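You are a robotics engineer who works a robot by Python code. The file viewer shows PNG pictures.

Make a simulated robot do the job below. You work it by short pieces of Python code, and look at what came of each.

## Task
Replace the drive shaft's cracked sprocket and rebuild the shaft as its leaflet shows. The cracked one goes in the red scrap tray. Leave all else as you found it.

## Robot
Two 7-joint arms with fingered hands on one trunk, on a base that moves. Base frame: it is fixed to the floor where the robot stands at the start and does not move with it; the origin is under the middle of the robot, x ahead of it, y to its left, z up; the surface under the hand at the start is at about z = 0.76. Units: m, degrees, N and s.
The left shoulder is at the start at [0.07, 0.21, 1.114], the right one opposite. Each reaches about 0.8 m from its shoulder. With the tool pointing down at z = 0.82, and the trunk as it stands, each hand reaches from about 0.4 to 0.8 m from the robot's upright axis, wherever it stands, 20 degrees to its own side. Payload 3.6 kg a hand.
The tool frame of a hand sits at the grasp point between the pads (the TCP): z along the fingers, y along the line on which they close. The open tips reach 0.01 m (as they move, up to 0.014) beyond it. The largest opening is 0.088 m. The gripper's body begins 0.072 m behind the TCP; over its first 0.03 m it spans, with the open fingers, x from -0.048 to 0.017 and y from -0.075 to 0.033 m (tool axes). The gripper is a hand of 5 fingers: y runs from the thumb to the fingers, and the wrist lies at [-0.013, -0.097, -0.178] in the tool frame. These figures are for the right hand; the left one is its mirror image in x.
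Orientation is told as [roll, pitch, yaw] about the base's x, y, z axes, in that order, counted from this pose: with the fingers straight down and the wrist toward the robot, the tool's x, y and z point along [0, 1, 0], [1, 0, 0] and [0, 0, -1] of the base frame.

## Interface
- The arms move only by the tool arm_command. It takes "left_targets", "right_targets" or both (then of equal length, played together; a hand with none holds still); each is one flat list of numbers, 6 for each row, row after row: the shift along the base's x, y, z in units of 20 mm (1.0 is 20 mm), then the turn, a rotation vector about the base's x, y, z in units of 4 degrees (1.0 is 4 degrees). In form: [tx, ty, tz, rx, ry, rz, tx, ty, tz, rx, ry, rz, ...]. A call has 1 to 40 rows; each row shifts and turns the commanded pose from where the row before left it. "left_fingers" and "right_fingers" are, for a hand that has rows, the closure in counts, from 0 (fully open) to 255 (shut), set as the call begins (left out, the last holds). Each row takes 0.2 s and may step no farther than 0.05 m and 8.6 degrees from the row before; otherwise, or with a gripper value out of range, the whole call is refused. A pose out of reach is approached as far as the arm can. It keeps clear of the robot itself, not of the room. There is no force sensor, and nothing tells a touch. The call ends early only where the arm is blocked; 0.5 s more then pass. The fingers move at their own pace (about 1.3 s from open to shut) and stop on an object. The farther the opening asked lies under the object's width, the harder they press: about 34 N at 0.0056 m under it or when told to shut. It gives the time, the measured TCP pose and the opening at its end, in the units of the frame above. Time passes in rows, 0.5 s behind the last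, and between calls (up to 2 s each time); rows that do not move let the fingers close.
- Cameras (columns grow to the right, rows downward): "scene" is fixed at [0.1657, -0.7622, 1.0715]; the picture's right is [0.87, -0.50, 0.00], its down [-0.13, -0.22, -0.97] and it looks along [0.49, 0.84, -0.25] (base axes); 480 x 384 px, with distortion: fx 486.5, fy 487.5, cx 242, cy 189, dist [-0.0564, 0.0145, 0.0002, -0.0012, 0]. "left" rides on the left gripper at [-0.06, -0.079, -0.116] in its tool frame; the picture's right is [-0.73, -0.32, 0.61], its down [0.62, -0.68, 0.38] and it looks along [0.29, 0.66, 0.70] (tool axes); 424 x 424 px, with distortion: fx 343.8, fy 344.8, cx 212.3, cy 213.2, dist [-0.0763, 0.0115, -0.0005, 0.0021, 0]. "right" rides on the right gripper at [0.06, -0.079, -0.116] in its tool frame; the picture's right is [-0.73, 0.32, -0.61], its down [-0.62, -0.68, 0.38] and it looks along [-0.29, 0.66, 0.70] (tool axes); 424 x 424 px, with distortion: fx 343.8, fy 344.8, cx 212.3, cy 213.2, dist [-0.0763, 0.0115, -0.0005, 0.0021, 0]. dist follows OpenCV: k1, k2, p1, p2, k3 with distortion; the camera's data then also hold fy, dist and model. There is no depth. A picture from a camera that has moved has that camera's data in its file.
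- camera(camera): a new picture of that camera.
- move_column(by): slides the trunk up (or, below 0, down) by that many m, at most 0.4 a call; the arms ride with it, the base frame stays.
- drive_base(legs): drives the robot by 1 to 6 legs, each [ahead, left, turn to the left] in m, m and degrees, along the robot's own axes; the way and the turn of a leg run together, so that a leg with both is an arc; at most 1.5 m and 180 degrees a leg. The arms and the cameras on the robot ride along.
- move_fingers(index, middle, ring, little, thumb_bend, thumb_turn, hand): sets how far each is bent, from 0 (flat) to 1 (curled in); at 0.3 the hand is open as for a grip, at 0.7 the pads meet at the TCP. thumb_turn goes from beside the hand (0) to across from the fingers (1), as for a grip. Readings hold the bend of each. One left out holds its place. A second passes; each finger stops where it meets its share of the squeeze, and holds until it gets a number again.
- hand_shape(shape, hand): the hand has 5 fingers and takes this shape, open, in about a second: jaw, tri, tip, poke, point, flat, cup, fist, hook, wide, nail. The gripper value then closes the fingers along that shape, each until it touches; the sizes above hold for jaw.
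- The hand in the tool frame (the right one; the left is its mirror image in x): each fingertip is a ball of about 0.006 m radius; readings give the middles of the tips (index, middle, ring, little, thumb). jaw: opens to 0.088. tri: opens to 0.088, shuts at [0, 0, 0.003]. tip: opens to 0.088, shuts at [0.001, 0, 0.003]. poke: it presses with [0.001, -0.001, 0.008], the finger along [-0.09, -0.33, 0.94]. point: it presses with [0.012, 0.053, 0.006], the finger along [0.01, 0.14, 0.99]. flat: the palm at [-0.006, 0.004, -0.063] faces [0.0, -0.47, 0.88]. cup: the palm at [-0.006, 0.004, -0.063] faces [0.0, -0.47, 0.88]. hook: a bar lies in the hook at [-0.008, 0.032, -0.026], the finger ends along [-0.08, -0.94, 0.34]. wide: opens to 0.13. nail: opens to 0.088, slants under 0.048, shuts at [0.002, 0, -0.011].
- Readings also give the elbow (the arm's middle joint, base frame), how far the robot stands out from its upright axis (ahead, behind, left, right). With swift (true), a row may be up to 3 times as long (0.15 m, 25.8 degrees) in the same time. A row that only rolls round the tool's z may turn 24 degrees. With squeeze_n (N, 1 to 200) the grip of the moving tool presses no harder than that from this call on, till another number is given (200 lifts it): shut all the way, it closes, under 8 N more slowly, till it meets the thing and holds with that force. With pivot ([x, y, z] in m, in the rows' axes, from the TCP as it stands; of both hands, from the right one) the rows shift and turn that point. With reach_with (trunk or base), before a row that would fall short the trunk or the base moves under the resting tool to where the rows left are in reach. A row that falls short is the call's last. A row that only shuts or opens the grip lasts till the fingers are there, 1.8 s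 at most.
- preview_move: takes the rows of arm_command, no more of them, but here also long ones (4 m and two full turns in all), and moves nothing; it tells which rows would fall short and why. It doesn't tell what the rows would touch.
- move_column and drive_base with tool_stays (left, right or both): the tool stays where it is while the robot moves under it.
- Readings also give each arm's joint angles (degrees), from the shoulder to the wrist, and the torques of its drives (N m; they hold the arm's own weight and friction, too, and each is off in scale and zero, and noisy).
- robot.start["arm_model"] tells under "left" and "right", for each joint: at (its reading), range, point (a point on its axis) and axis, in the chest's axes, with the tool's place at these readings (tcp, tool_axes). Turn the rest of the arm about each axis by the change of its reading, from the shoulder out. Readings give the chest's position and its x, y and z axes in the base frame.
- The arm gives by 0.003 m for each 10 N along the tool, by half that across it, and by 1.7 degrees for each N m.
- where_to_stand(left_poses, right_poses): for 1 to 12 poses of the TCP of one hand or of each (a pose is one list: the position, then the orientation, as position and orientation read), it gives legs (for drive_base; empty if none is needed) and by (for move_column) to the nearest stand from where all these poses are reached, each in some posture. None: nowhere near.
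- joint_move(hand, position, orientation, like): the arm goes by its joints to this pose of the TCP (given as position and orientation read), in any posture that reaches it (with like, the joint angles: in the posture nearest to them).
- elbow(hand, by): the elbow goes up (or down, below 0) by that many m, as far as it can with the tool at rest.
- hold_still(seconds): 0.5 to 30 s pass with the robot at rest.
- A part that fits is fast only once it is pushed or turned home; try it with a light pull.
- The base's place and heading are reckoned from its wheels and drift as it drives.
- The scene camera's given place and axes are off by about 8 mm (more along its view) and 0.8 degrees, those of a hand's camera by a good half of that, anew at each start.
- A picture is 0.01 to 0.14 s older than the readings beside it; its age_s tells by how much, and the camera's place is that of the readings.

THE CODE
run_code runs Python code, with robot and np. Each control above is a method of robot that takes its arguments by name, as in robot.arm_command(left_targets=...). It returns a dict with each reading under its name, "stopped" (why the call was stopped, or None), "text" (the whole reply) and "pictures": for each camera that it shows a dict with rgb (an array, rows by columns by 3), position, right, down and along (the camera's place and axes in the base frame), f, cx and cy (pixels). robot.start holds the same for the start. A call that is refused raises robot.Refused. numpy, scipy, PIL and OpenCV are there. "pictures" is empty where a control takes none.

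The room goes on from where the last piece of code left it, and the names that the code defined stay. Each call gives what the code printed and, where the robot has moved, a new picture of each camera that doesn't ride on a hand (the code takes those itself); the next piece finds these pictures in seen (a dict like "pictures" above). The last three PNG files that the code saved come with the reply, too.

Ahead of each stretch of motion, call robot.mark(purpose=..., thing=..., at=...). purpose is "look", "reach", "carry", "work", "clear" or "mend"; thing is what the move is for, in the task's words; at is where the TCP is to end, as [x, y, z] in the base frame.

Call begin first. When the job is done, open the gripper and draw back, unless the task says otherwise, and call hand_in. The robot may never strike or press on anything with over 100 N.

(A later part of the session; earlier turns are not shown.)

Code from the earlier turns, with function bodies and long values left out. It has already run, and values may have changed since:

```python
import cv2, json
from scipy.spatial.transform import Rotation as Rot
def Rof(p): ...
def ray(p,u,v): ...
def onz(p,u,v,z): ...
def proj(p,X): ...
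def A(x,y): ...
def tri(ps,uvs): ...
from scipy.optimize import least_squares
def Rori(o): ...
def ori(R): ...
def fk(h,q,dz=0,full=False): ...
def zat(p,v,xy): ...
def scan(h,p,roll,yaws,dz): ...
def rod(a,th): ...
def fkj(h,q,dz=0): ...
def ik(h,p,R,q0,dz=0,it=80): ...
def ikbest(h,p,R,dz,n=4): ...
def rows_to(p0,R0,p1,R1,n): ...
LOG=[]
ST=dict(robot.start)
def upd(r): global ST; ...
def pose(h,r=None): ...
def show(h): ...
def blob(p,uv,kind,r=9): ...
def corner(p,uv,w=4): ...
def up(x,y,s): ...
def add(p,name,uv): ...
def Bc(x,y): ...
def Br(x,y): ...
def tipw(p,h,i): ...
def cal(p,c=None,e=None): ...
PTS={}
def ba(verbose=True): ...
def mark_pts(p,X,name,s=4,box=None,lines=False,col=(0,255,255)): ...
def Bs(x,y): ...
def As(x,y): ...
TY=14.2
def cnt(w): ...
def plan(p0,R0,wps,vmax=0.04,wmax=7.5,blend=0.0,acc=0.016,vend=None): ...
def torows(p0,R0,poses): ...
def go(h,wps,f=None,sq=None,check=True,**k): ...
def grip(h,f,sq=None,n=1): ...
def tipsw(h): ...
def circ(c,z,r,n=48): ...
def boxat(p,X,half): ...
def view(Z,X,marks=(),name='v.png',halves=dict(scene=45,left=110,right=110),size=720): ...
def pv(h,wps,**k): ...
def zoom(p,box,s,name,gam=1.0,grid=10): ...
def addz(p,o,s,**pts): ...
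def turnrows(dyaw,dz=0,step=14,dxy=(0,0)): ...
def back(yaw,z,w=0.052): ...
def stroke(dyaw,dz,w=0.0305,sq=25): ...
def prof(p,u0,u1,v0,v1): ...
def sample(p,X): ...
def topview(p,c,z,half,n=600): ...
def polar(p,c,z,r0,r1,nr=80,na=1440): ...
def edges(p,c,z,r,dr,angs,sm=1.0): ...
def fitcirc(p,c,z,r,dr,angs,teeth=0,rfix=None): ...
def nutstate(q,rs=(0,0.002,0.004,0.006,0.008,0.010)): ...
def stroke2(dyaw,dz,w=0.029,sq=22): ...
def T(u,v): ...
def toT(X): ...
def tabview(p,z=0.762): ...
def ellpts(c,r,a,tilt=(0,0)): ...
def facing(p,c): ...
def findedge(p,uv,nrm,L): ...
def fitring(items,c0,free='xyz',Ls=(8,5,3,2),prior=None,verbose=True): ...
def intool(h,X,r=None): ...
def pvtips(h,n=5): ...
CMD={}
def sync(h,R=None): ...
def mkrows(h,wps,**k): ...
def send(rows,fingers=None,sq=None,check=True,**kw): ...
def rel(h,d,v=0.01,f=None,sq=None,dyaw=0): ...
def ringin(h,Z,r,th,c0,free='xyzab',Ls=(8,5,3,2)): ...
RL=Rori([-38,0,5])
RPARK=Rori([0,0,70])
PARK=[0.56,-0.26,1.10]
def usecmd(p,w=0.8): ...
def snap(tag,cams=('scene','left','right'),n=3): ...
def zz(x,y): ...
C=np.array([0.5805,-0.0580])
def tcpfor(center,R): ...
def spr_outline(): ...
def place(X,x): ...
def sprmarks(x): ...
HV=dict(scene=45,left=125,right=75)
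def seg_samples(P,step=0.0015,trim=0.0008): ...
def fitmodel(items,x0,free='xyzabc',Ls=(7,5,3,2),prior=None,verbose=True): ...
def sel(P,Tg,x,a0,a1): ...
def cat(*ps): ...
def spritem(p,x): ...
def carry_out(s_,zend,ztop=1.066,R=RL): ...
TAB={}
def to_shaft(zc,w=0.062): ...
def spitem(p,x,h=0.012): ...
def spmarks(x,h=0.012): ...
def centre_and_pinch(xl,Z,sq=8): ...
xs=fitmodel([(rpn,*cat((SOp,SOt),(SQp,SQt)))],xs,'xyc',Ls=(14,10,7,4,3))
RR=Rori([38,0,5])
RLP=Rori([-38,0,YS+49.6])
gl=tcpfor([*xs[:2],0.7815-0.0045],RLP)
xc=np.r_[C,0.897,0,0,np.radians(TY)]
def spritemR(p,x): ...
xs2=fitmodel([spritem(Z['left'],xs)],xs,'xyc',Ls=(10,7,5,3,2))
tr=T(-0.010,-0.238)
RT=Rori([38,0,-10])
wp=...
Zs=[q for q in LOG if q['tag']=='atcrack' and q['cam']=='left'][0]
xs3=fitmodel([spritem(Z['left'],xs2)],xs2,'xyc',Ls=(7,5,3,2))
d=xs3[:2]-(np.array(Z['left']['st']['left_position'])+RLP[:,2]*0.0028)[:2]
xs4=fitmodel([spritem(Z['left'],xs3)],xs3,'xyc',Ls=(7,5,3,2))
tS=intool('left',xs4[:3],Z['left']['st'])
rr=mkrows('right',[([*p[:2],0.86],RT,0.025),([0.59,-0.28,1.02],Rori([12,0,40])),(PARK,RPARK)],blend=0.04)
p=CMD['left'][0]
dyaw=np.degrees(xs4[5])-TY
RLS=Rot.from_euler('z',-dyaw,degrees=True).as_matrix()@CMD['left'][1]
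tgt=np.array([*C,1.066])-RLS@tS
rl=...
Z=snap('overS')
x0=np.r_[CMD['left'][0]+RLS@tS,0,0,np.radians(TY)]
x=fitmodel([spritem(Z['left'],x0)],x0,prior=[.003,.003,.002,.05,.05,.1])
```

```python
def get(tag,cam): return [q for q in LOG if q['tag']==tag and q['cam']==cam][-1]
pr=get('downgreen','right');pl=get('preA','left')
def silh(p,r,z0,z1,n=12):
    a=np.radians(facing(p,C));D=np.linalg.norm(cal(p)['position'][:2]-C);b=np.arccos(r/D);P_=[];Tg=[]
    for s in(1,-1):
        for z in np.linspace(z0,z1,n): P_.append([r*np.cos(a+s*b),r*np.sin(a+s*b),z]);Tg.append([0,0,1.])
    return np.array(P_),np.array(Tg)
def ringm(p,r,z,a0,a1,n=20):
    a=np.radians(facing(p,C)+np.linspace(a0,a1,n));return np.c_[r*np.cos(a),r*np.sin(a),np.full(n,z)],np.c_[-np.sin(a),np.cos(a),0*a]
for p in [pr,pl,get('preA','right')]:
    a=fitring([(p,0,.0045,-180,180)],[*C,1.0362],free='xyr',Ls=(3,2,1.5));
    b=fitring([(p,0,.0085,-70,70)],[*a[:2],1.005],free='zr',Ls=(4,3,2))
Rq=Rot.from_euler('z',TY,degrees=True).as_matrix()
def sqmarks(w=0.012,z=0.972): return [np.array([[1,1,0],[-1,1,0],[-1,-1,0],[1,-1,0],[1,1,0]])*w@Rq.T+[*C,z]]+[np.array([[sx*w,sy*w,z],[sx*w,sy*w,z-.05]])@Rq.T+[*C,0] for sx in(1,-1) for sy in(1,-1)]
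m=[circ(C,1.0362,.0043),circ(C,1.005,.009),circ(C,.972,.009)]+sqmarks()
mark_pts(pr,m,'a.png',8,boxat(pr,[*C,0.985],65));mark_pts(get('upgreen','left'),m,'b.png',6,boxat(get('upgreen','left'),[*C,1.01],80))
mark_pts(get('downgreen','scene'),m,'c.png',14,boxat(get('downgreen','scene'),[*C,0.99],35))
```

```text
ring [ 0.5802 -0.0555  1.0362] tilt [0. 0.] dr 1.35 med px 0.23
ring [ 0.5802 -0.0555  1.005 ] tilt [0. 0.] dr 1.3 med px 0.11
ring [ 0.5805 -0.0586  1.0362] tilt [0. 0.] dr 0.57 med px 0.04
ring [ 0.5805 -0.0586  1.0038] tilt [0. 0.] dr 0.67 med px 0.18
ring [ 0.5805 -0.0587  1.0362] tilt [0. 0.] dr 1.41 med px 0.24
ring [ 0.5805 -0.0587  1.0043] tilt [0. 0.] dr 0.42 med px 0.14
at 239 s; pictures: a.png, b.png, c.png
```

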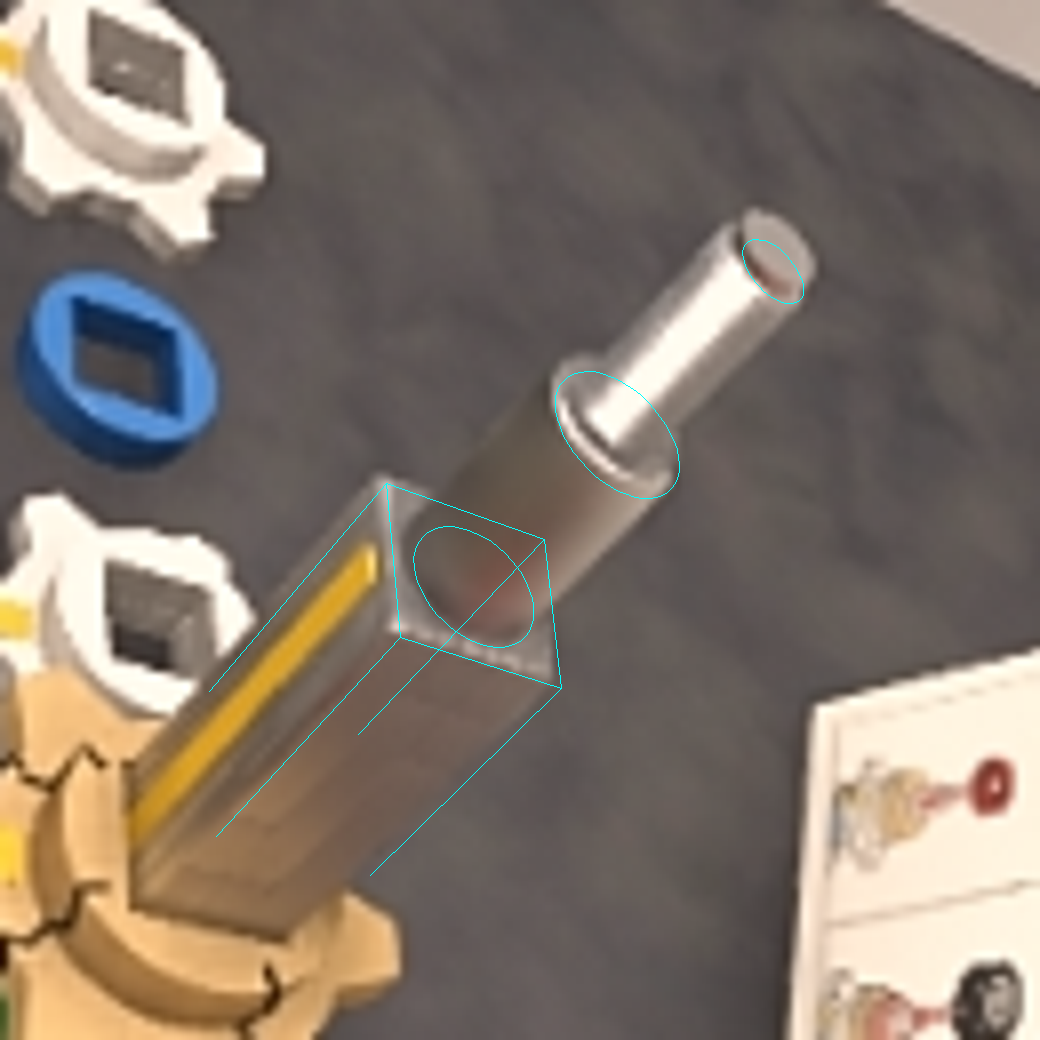

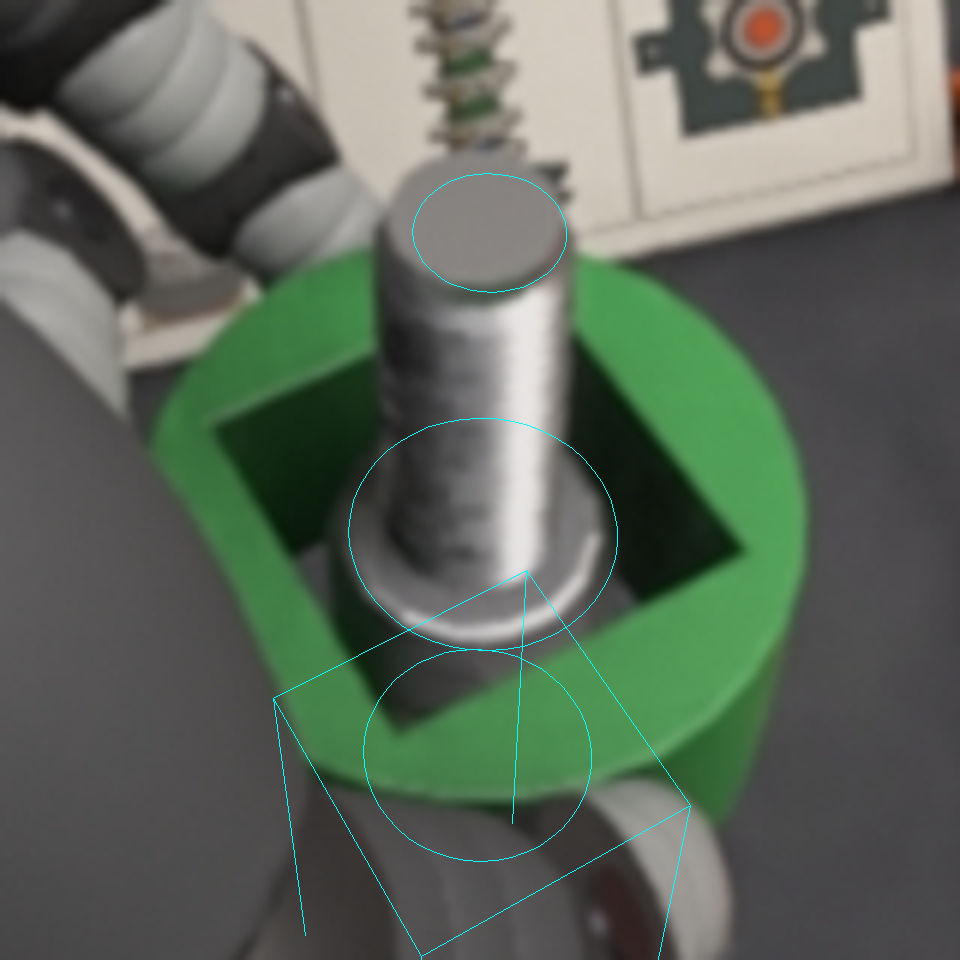

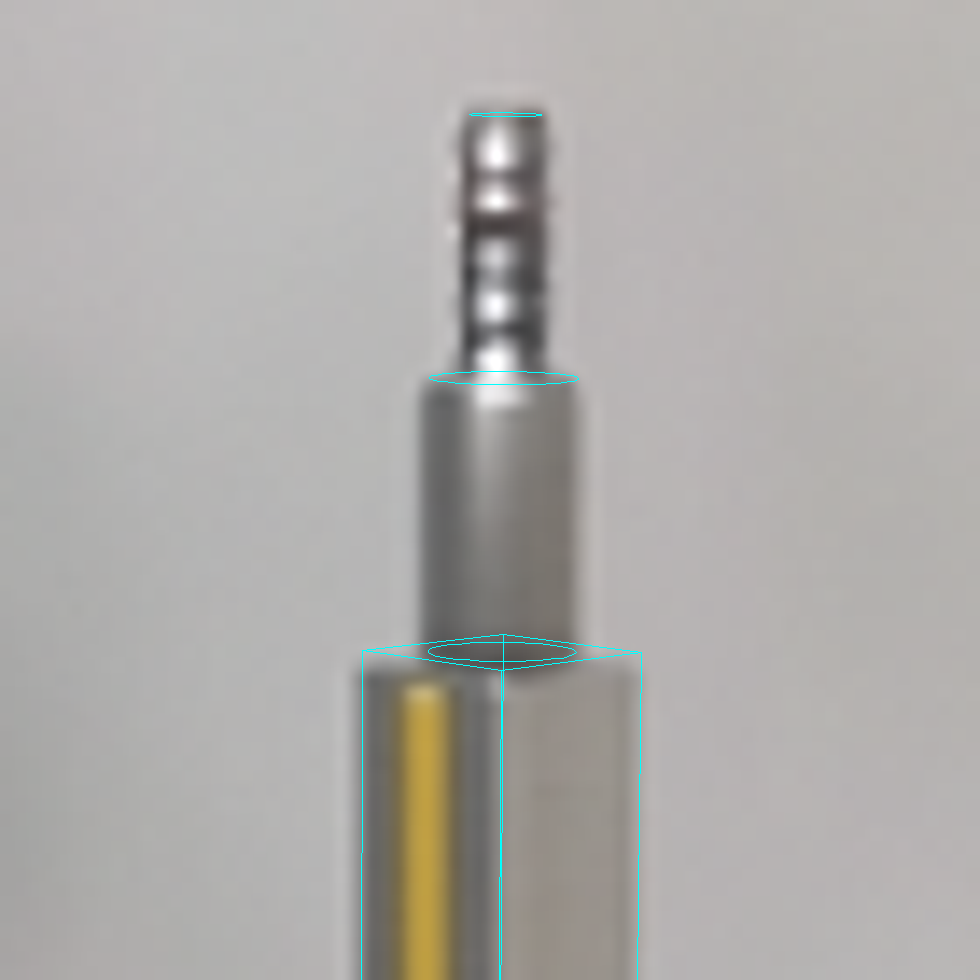

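```python
ZSQ=0.971
def shifted(p,d):
    q=dict(p);q['position']=np.array(p['position'])+d;return q
def static_item(p,zlo,zhi):
    """edges of the shaft that the held part (from zlo to zhi) leaves in view"""
    ps=[]
    if p['cam']=='left':
        ps.append(ringm(p,.0050,1.0362,-180,180,30))
        if zhi<1.02: ps.append(silh(p,.0055,max(1.018,zhi+.01),1.033,8))
        if zhi<1.003: ps.append(ringm(p,.0090,1.0045,-75,75,20))
    else:
        if zhi<1.015: ps+= [silh(p,.0055,1.02,1.034,8),ringm(p,.0053,1.0358,95,265,12)]
        zz_=np.linspace(0.912,0.945,12)
        for sx,sy in [(-1,1),(1,-1)]: ps.append((np.array([[sx*.012,sy*.012,z] for z in zz_])@Rq.T,np.tile([0,0,1.],(12,1))))
    return (p,*cat(*ps))
def camfix(p,zlo,zhi,Ls=(10,7,4,2.5)):
    it=static_item(p,zlo,zhi);x=fitmodel([it],np.r_[C,0,0,0,0],'xyz',Ls=Ls,prior=[.002]*6,verbose=False)
    d=-(x[:3]-np.r_[C,0]);print(p['cam'],'camera shift mm',(d*1000).round(1));return shifted(p,d),d
def locate(Z,x0,item,h=0.02,use=('left','right')):
    F={c:camfix(Z[c],x0[2]-h,x0[2]) for c in use};Q={c:F[c][0] for c in use}
    xl=fitmodel([item(Z['left'],x0)],x0,prior=[.004,.004,.002,.05,.05,.1],verbose=False);xl[:3]+=F['left'][1]
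    print('left only',((xl[:2]-C)*1000).round(1),xl[2].round(4),np.degrees(xl[3:5]).round(1),round(np.degrees(xl[5])-TY,1))
    x=fitmodel([item(Q[c],xl) for c in use],xl,Ls=(4,3,2),prior=[.004,.004,.003,.05,.05,.1])
    b=place(np.array([[0,0,-h]]),x)[0];print('bottom centre off mm',((b[:2]-C)*1000).round(1),'z',b[2].round(4))
    Q['scene']=Z['scene'];return x,b,{c:Q[c] for c in ['scene',*use]}
SM=[circ(C,1.0362,.005),circ(C,1.0045,.009)]+sqmarks(.012,ZSQ)[:1]
x1,b,Q=locate(Z,x,spritem,use=('left',))
off=b[:2]-C
rel('left',[*(-off),0.9965-x1[2]],v=0.014) if False else None
p,R=CMD['left']
go('left',[(p+[*(-off),-0.012],R,0.012),(p+[*(-off),0.9965-x1[2]],R,0.014)])
Z=snap('preS');x0=np.r_[x1[:3]+CMD['left'][0]-p,x1[3:]]
x1,b,Q=locate(Z,x0,spritem)
view(Q,[*C,0.99],sprmarks(x1)+SM,'v2.png',halves=HV,size=600)
```

```text
left camera shift mm [-0.7  0.9 -0.3]
left only [-1.7 -0.5] 1.0654 [ 0.1 -0.2] -0.1
fit d(mm) [-1.6 -0.5] xyz [ 0.5789 -0.0585  1.0653] tilt [ 0.1 -0.2] yaw-TY -0.1 med px 0.14
bottom centre off mm [-1.6 -0.4] z 1.0453
left at [ 0.5823 -0.0575  0.9944] [-37.8, 0.0, -7.9] err mm [ 0.3 -0.8 -0.4] open 0.0394
left camera shift mm [-0.6  0.   0.4]
right camera shift mm [ 0.7 -0.7 -1.7]
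left only [0.6 2.7] 0.9972 [ 0.5 -0.3] 0.1
fit d(mm) [1.6 2. ] xyz [ 0.5821 -0.056   0.9944] tilt [-1.   0.2] yaw-TY -0.2 med px 0.13
bottom centre off mm [1.5 1.6] z 0.9744
at 241 s; pictures: scene, v2.png
```

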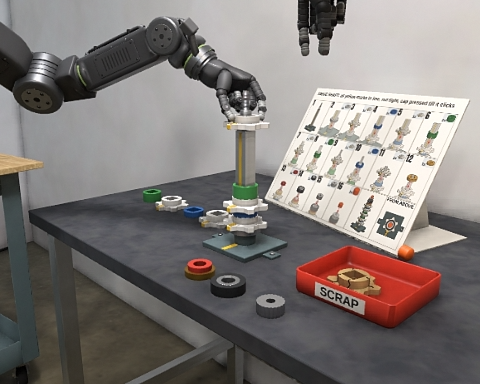

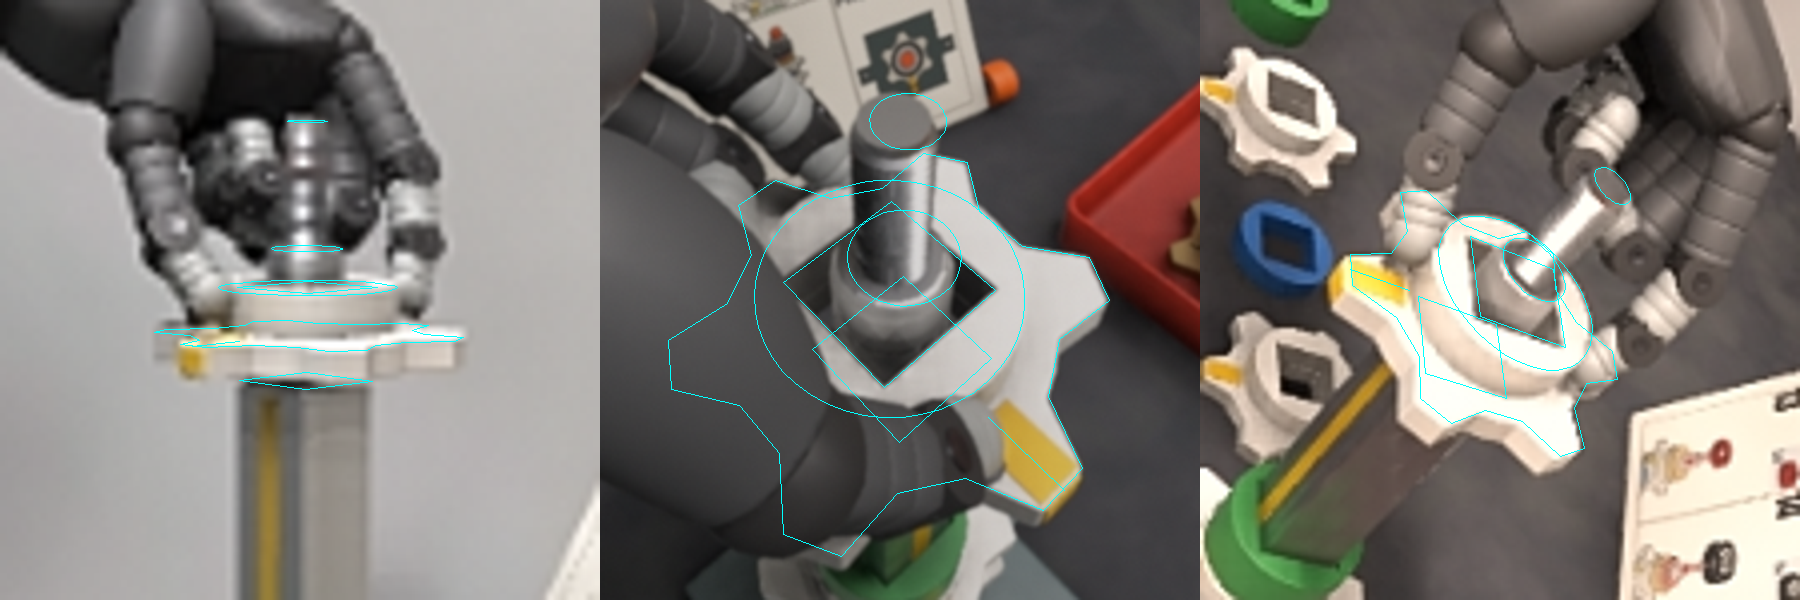

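```python
def coarse(item,x,Rg=12):
    p,P_,Tg=item;cp=cal(p);uv=proj(cp,place(P_,x));t=proj(cp,place(P_+Tg*1e-3,x))-uv;t/=np.linalg.norm(t,axis=1)[:,None];n=np.c_[t[:,1],-t[:,0]]
    I=cv2.GaussianBlur(np.sqrt(p['rgb'].astype(np.float32)+10),(0,0),0.9);gx=np.gradient(I,axis=1);gy=np.gradient(I,axis=0)
    g=np.arange(-Rg,Rg+.1,.5);D=np.stack(np.meshgrid(g,g),-1).reshape(-1,2);xy=(uv[None]+D[:,None]).astype(np.float32)
    GX=cv2.remap(gx,xy[...,0],xy[...,1],cv2.INTER_LINEAR);GY=cv2.remap(gy,xy[...,0],xy[...,1],cv2.INTER_LINEAR)
    s=np.sqrt(np.linalg.norm(GX*n[None,:,0,None]+GY*n[None,:,1,None],axis=2)+.02).mean(1);d=D[s.argmax()]
    c=place(P_,x).mean(0);u0=proj(cp,c)[0];dist=np.linalg.norm(c-cp['position']);return (ray(cp,*(u0+d))-ray(cp,*u0))*dist
def static_item(p,zlo,zhi):
    ps=[]
    if p['cam']=='left':
        ps.append(ringm(p,.0049,1.0362,-180,180,30))
        if zhi<1.02: ps.append(silh(p,.0056,max(1.014,zhi+.01),1.033,8))
        if zhi<1.003: ps+=[ringm(p,.0088,1.0045,-75,75,16),silh(p,.0095,zhi+.002,1.003,4)]
    else:
        if zhi<1.015: ps+= [silh(p,.0057,1.02,1.034,8),ringm(p,.0055,1.0358,95,265,12)]
        zz_=np.linspace(ZVIS,0.945,12)
        for sx,sy in [(-1,1),(1,-1)]: ps.append((np.array([[sx*.012,sy*.012,z] for z in zz_])@Rq.T,np.tile([0,0,1.],(12,1))))
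    return (p,*cat(*ps))
ZVIS=0.912
def camfix(p,zlo,zhi):
    it=static_item(p,zlo,zhi);x=np.r_[C,0,0,0,0];x[:3]+=coarse(it,x,12 if p['cam']=='left' else 5)
    x=fitmodel([it],x,'xyz',Ls=(2.5,2,1.5),prior=[.001]*6,verbose=False)
    d=-(x[:3]-np.r_[C,0]);print(p['cam'],'camera shift mm',(d*1000).round(1));return shifted(p,d),d
x1,b,Q=locate(Z,x0,spritem)
view(Q,[*C,0.99],sprmarks(x1)+SM,'v2.png',halves=HV,size=600)
```

```text
code49:15: RuntimeWarning: invalid value encountered in divide
  e,w=findedge(p,uv,n,{'left':L,'right':L,'scene':max(1.2,L/3)}[p['cam']]*min(1,0.2/np.linalg.norm(cp[k]['position']-x[:3]))**(0.7 if p['cam']!='scene' else 0));E.append((e,n,np.minimum(w/np.percentile(w,60),1)))
Traceback (most recent call last):
  File "code66", line 25, in <module>
    x1,b,Q=locate(Z,x0,spritem)
           ~~~~~~^^^^^^^^^^^^^^
  File "code65", line 21, in locate
    F={c:camfix(Z[c],x0[2]-h,x0[2]) for c in use};Q={c:F[c][0] for c in use}
         ~~~~~~^^^^^^^^^^^^^^^^^^^^
  File "code66", line 23, in camfix
    x=fitmodel([it],x,'xyz',Ls=(2.5,2,1.5),prior=[.001]*6,verbose=False)
  File "code49", line 20, in fitmodel
    s=least_squares(f,x[idx],loss='cauchy',f_scale=0.7,x_scale=1e-3);x[idx]=s.x
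ValueError: Residuals are not finite in the initial point.
at 241 s; pictures: none, as the robot has not moved
```

```python
def fitmodel(items,x0,free='xyzabc',Ls=(7,5,3,2),prior=None,verbose=True):
    x=np.array(x0,float);x00=x.copy();idx=[i for i,k in enumerate('xyzabc') if k in free];cp=[cal(it[0]) for it in items]
    for L in Ls:
        E=[]
        for k,(p,P_,Tg) in enumerate(items):
            W=place(P_,x);uv=proj(cp[k],W);t=proj(cp[k],place(P_+Tg*1e-3,x))-uv;t/=np.linalg.norm(t,axis=1)[:,None];n=np.c_[t[:,1],-t[:,0]]
            Le=max(1.5,L/3 if p['cam']=='scene' else L*min(1,0.2/np.linalg.norm(cp[k]['position']-W.mean(0)))**0.7)
            e,w=findedge(p,uv,n,Le);E.append((e,n,np.minimum(w/(np.percentile(w,60)+1e-9),1)))
        def f(y):
            z=x.copy();z[idx]=y;r=[((proj(cp[k],place(items[k][1],z))-e)*n).sum(1)*w for k,(e,n,w) in enumerate(E)]
            if prior is not None: r.append(((z-x00)/np.array(prior))[idx])
            return np.concatenate(r)
        s=least_squares(f,x[idx],loss='cauchy',f_scale=0.7,x_scale=1e-3);x[idx]=s.x
    if verbose: print('fit d(mm)',((x[:2]-C)*1000).round(1),'xyz',x[:3],'tilt',np.degrees(x[3:5]).round(1),'yaw-TY %.1f'%(np.degrees(x[5])-TY),'med px %.2f'%np.median(np.abs(f(s.x))))
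    return x
x1,b,Q=locate(Z,x0,spritem)
view(Q,[*C,0.99],sprmarks(x1)+SM,'v2.png',halves=HV,size=600)
```

```text
left camera shift mm [-2.4 -1.4  1. ]
right camera shift mm [2.3 2.7 4.2]
left only [-1.2  1.2] 0.9979 [ 0.5 -0.3] 0.1
fit d(mm) [-0.2  0.6] xyz [ 0.5803 -0.0574  0.9956] tilt [-0.6 -0.2] yaw-TY 0.0 med px 0.11
bottom centre off mm [-0.2  0.4] z 0.9756
at 241 s; pictures: v2.png
```

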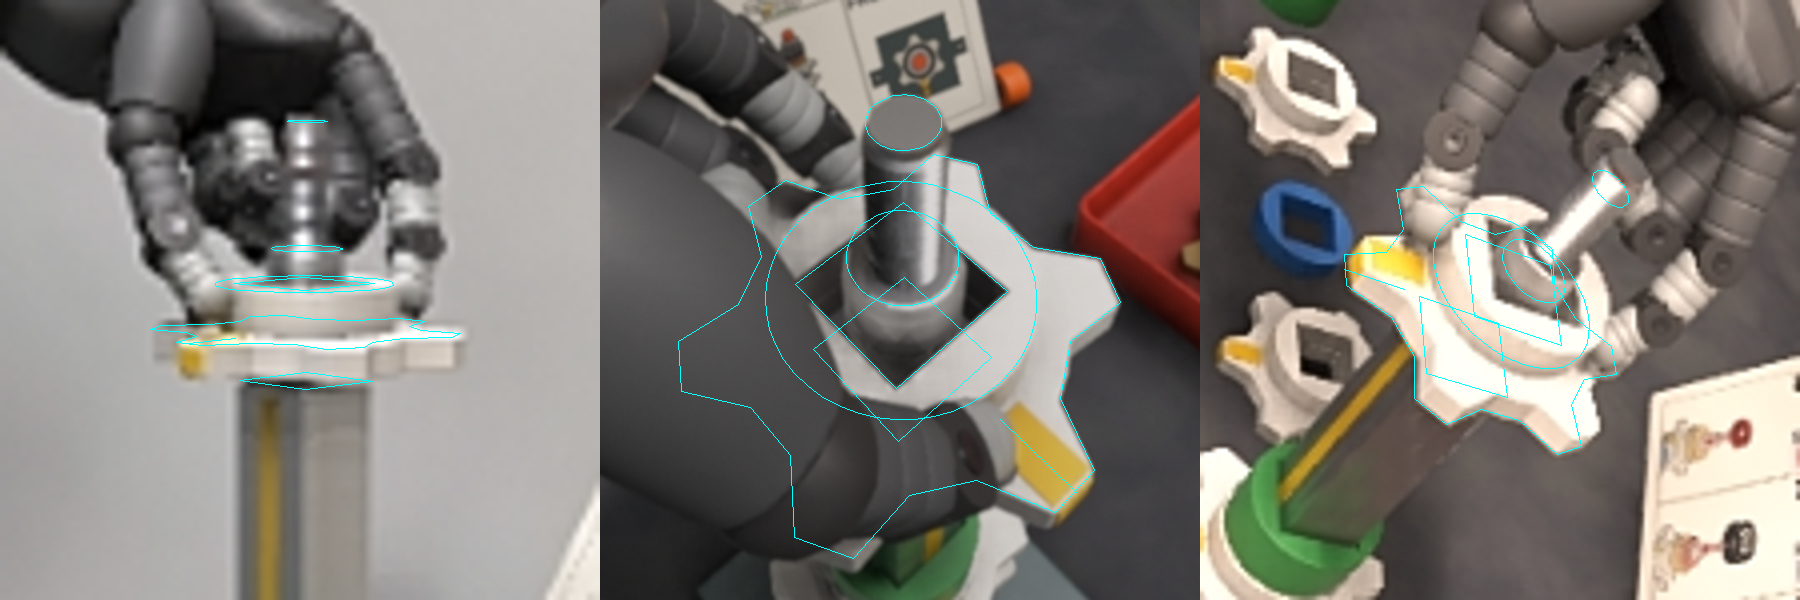

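```python
def static_item(p,zlo,zhi):
    ps=[]
    if p['cam']=='left':
        ps.append(ringm(p,.0049,1.0362,-180,180,30))
        if zhi<1.02: ps.append(silh(p,.0056,max(1.014,zhi+.01),1.033,8))
        if zhi<1.003: ps+=[ringm(p,.0088,1.0045,-75,75,16),silh(p,.0095,zhi+.002,1.003,4)]
    else:
        if zhi<1.015: ps+= [silh(p,.0057,1.02,1.034,8)]
        zz_=np.linspace(ZVIS,0.945,10)
        for sx,sy in [(-1,1),(1,-1)]: ps.append((np.array([[sx*.012,sy*.012,z] for z in zz_])@Rq.T,np.tile([0,0,1.],(10,1))))
        # base plate's top edges and its yellow line
        for a,b in [((-.055,.045),(-.055,-.052)),((-.052,-.055),(-.02,-.055)),((.02,-.055),(.052,-.055))]:
            P_,T_=seg_samples(np.array([[*a,ZB],[*b,ZB]]),0.006);ps.append((P_@Rq.T,T_@Rq.T))
    return (p,*cat(*ps))
print(toT(PTS['bFR']),PTS['bFR'][2]);ZB=0.769
def camfix(p,zlo,zhi):
    it=static_item(p,zlo,zhi);x=np.r_[C,0,0,0,0]
    if p['cam']=='left': x[:3]+=coarse(it,x,12)
    x=fitmodel([it],x,'xyz',Ls=(2.5,2,1.5) if p['cam']=='left' else (4,3,2),prior=[.001]*6,verbose=False)
    d=-(x[:3]-np.r_[C,0]);print(p['cam'],'camera shift mm',(d*1000).round(1));return shifted(p,d),d
x1,b,Q=locate(Z,x0,spritem)
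it=static_item(Q['right'],.975,.995)
mark_pts(Q['right'],[q_+np.r_[C,0] for q_ in it[1]]+sprmarks(x1)+SM,'a.png',5,(40,60,240,270))
view(Q,[*C,0.99],sprmarks(x1)+SM,'v2.png',halves=HV,size=600)
```

```text
[-0.0544 -0.0544] 0.7689148961785041
left camera shift mm [-2.4 -1.4  1. ]
right camera shift mm [ 0.8 -1.4 -0.1]
left only [-1.2  1.2] 0.9979 [ 0.5 -0.3] 0.1
fit d(mm) [-0.2  0.5] xyz [ 0.5803 -0.0575  0.9957] tilt [-0.3 -0.7] yaw-TY 0.0 med px 0.19
bottom centre off mm [0.  0.4] z 0.9757
at 241 s; pictures: a.png, v2.png
```

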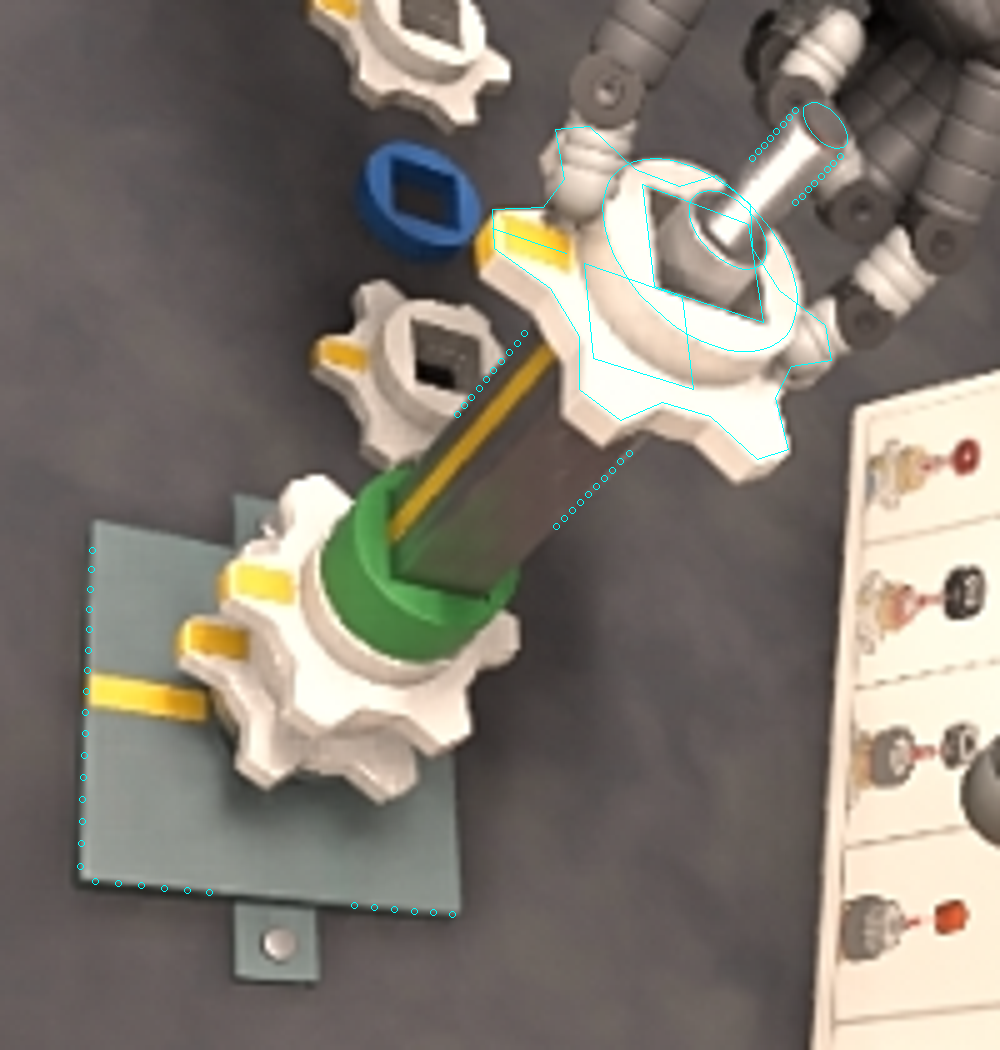

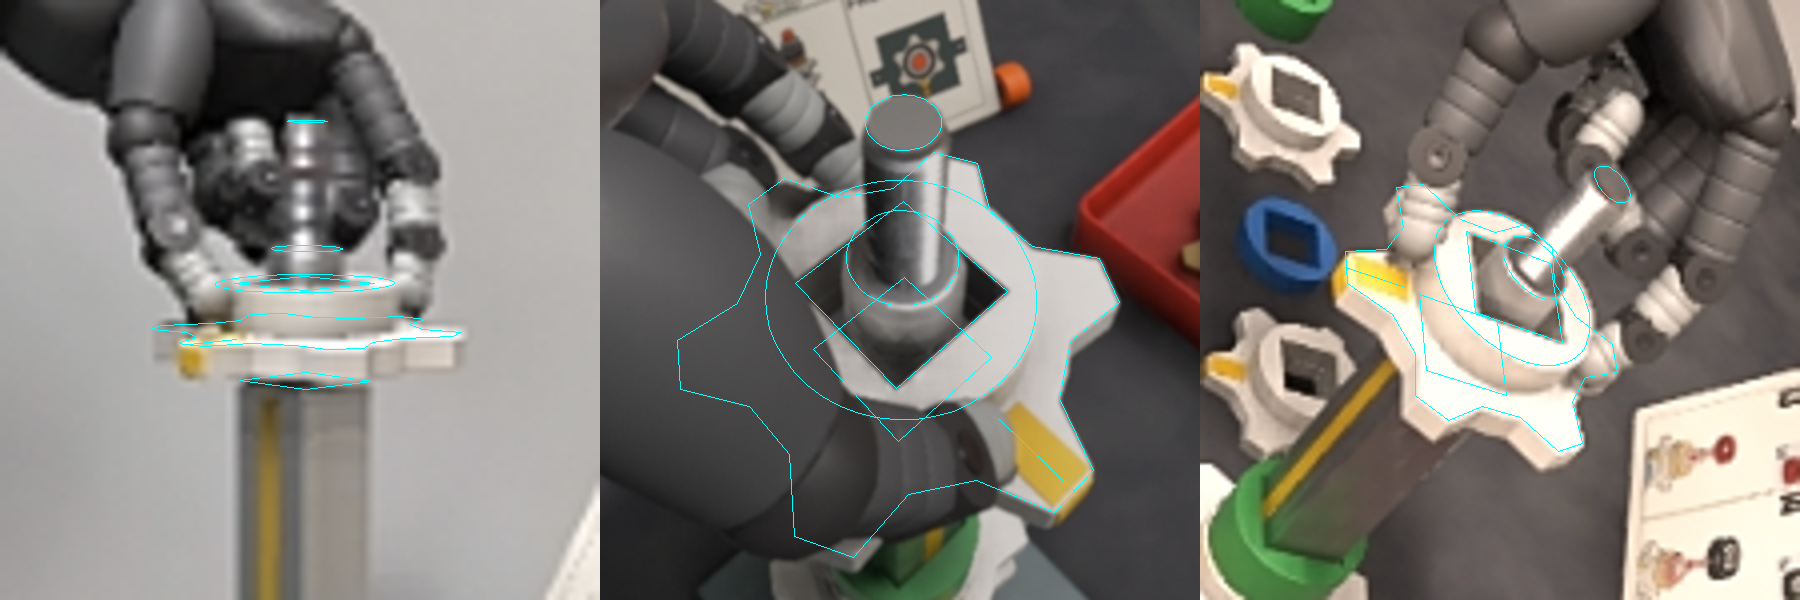

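```python
def follow(Z,x0,item,h=0.02):
    x=fitmodel([item(Z['left'],x0)],x0,prior=[.003,.003,.002,.05,.05,.1],verbose=False);t=intool('left',x[:3],Z['left']['st'])
    print('in tool',(t*1000).round(1),'tilt',np.degrees(x[3:5]).round(1),'yaw',round(np.degrees(x[5])-TY,1),'top z',x[2].round(4),'open',ST['left_opening']);return x,t
xq,t0=follow(Z,x1,spritem)
rel('left',[0,0,-0.014],v=0.004)
Z=snap('inS');x0=xq.copy();x0[2]-=0.014;xq,t1=follow(Z,x0,spritem)
view(Z,[*C,0.98],sprmarks(xq),'v2.png',halves=HV,size=600)
```

```text
in tool [-0.1 -0.5 -2.5] tilt [ 0.5 -0.3] yaw 0.1 top z 0.9967 open 0.0394
left at [ 0.583  -0.0571  0.9805] [-37.9, 0.0, -7.8] err mm [ 1.  -0.4 -0.3] open 0.0394
in tool [-0.  -1.1 -1.2] tilt [-4.2  1. ] yaw 0.1 top z 0.9817 open 0.0394
at 242 s; pictures: scene, v2.png
```

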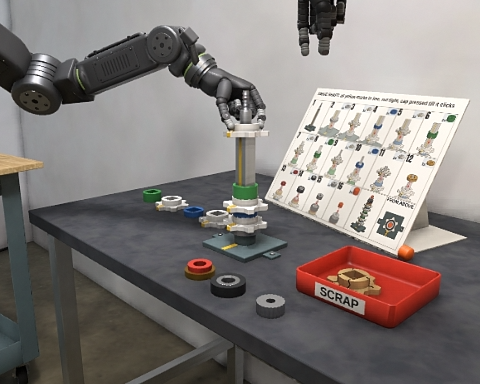

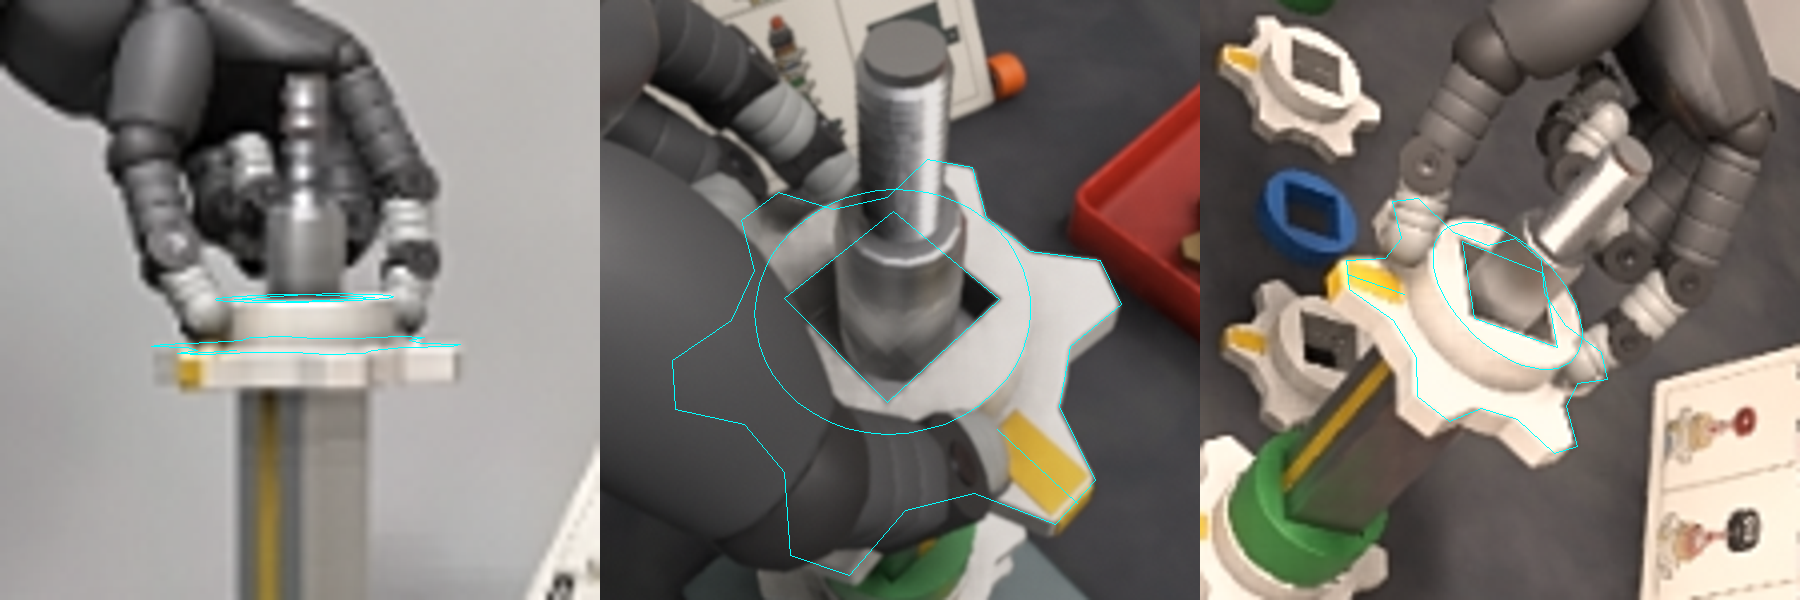

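```python
x1,b,Q=locate(Z,xq,spritem)
view(Q,[*C,0.98],sprmarks(x1)+SM,'v2.png',halves=HV,size=600)
```

```text
left camera shift mm [ 0.4 -1.2 -1.1]
right camera shift mm [ 0.7 -1.4 -0.1]
left only [1.2 0.9] 0.9804 [-4.4  1. ] 0.1
fit d(mm) [0.9 1.2] xyz [ 0.5814 -0.0568  0.9812] tilt [-4.   1.1] yaw-TY 0.1 med px 0.14
bottom centre off mm [ 0.5 -0.2] z 0.9613
at 242 s; pictures: v2.png
```

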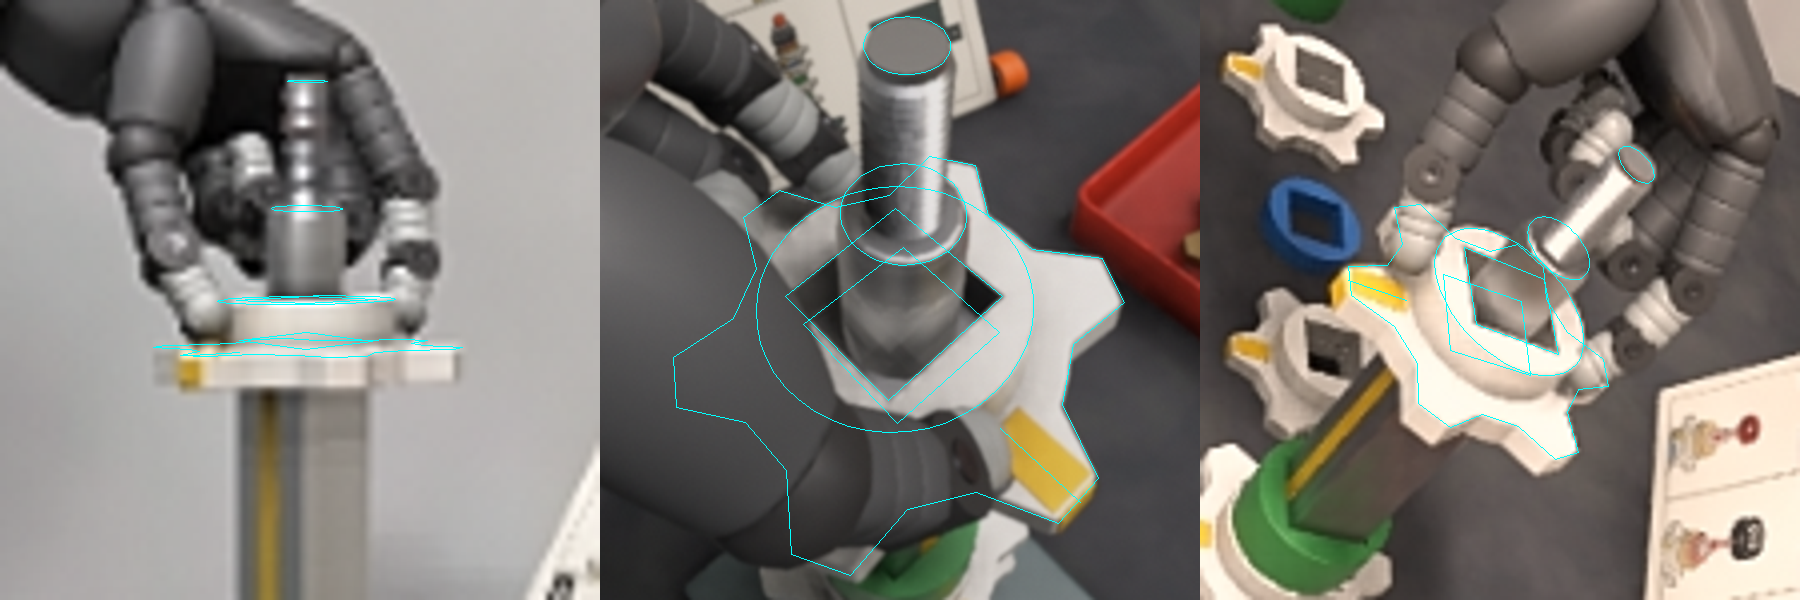

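```python
p,R=CMD['left']
go('left',[(p+[-.0008,-.0011,-0.004],R,0.004),(p+[-.0008,-.0011,-0.02],R,0.006)])
Z=snap('inS2');x0=xq.copy();x0[2]-=0.02;x0[3:5]*=.5;xq,t2=follow(Z,x0,spritem)
view(Z,[*C,0.96],sprmarks(xq),'v1.png',halves=HV,size=600)
if np.linalg.norm(t2-t0)<0.003 and np.abs(xq[3:5]).max()<np.radians(4.5):
    dz=0.8968-0.9612
    p,R=CMD['left'];go('left',[(p+[0,0,dz+0.01],R,0.012),(p+[0,0,dz],R,0.005)])
    Z=snap('inS3');x0=xq.copy();x0[2]+=dz;xq,t3=follow(Z,x0,spritem)
    view(Z,[*C,0.9],sprmarks(xq),'v2.png',halves=HV,size=600)
```

```text
left at [ 0.5823 -0.0588  0.9616] [-37.9, 0.0, -7.8] err mm [ 1.1 -1.   0.8] open 0.0393
in tool [ 0.9 -1.4 -2. ] tilt [ 0.9 -0.7] yaw 0.2 top z 0.962 open 0.0393
left at [ 0.5816 -0.0577  0.8971] [-37.9, 0.0, -7.8] err mm [0.4 0.1 0.7] open 0.0393
in tool [-0.8 -0.7 -1.2] tilt [ 0.4 -0.6] yaw 0.2 top z 0.898 open 0.0393
at 245 s; pictures: scene, v1.png, v2.png
```

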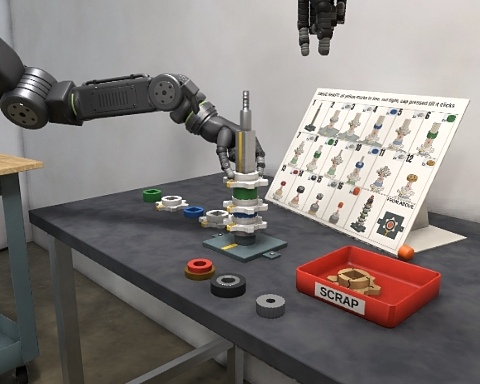

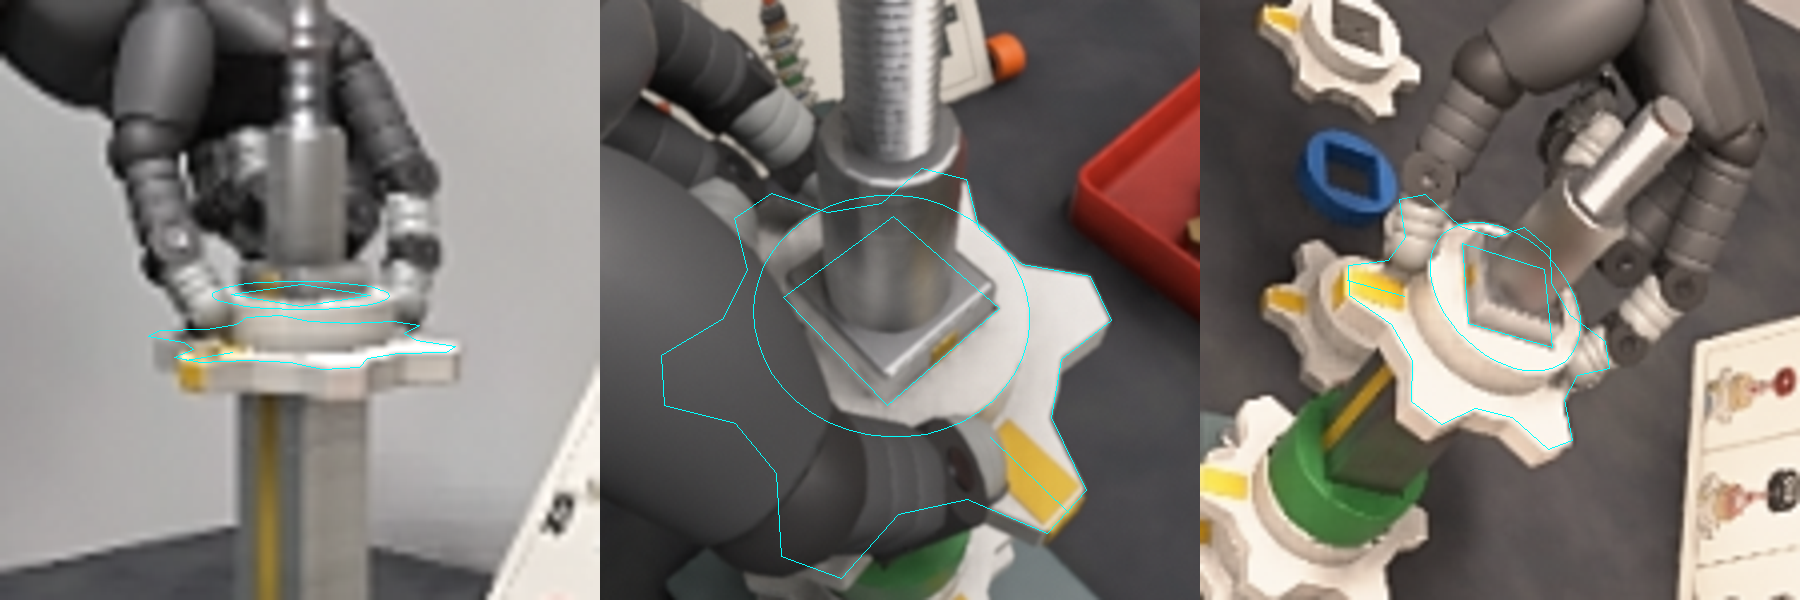

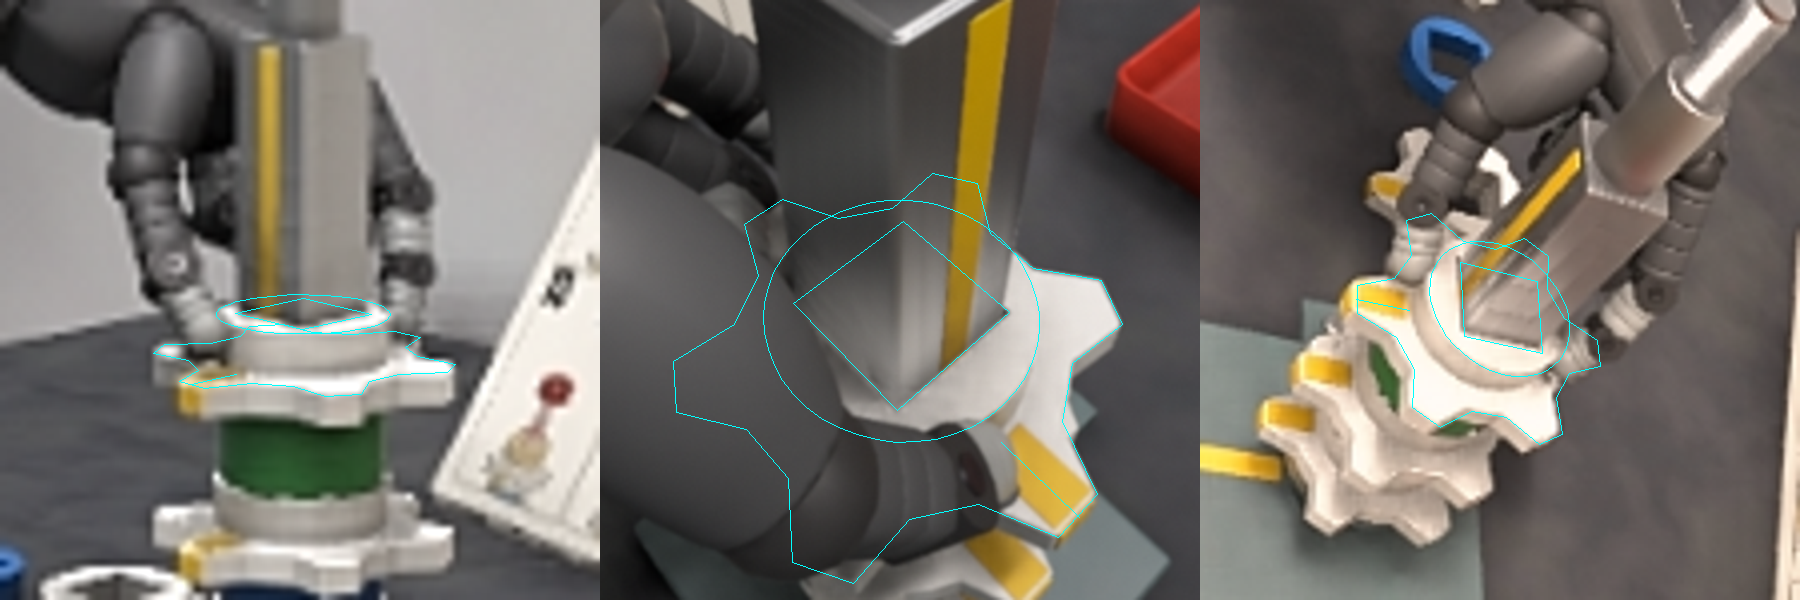

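```python
def leave_to(name,zc,thing,last):
    x=TAB[name]['x'];g=tcpfor([x[0],x[1],zc],RL)
    robot.mark(purpose='clear',thing=last,at=list(CMD['left'][0]-CMD['left'][1][:,2]*0.055))
    grip('left',cnt(0.062))
    Zr=snap('rel_'+last,('scene','right'))
    robot.mark(purpose='reach',thing=thing,at=list(g))
    p,R=CMD['left'];out=p-R[:,2]*0.055
    via=np.array([out[0]+(g[0]-out[0])*.5,max(out[1]+0.07,(out[1]+g[1])/2),out[2]-0.0])
    go('left',[(out,R,0.02),(via,RL),(g+[0,0,0.05],RL),(g,RL,0.012)],blend=0.025)
    return Zr,snap('at_'+name,('scene','left'))
def tab_pinch(Z,name,item,marks):
    x0=TAB[name]['x'].copy();x0[3:5]=0
    x=fitmodel([item(Z['left'],x0)],x0,'xyc',Ls=(9,7,5,3,2));centre_and_pinch(x,Z)
    Z=snap('grip_'+name,('scene','left'));x=fitmodel([item(Z['left'],x)],x,'xyc',Ls=(7,5,3,2));t=intool('left',x[:3],Z['left']['st']);print('in tool',(t*1000).round(1))
    view(Z,x[:3],marks(x)+list(tipsw('left')[[0,4]]),'v1.png',halves=HV,size=600);return x,t
gitem=lambda p,x:spitem(p,x,.024);gmarks=lambda x:spmarks(x,.024)
TAB['green']['x'][2]=0.785;TAB['blue']['x'][2]=0.773;TAB['A']['x'][2]=0.781;TAB['B']['x'][2]=0.781
Zr,Z=leave_to('green',0.7775,'green spacer','new sprocket')
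mark_pts(Z['scene'],[],'a.png',8,(210,150,285,250))
xg_,tg_=tab_pinch(Z,'green',gitem,gmarks)
```

```text
left grip 0.0648 [0.5816, -0.0573, 0.897] [-37.9, 0.0, -7.7] [[0.0001, 0.0368, 0.0044], [0.0075, -0.0023, -0.0401], [0.0207, -0.0061, -0.0475], [0.0306, -0.0065, -0.0539], [0.0002, -0.038, 0.0023]]
left at [0.5421 0.3209 0.7802] [-38.0, 0.3, 4.8] err mm [1.5 0.  0.5] open 0.0648
fit d(mm) [-42.2 378.9] xyz [0.5383 0.3209 0.785 ] tilt [0. 0.] yaw-TY 0.9 med px 0.23
off mm [-2.8  1.8]
left grip 0.0377 [0.5387, 0.3201, 0.7799] [-37.9, 0.3, 4.8] [[-0.0013, 0.025, 0.0046], [0.008, -0.0037, -0.0454], [0.0207, -0.006, -0.0511], [0.0295, -0.0069, -0.0562], [-0.0004, -0.0268, 0.0026]]
fit d(mm) [-42.7 379.6] xyz [0.5378 0.3216 0.785 ] tilt [0. 0.] yaw-TY 0.1 med px 0.04
in tool [-3.3 -0.9 -4.1]
at 255 s; pictures: scene, a.png, v1.png
```

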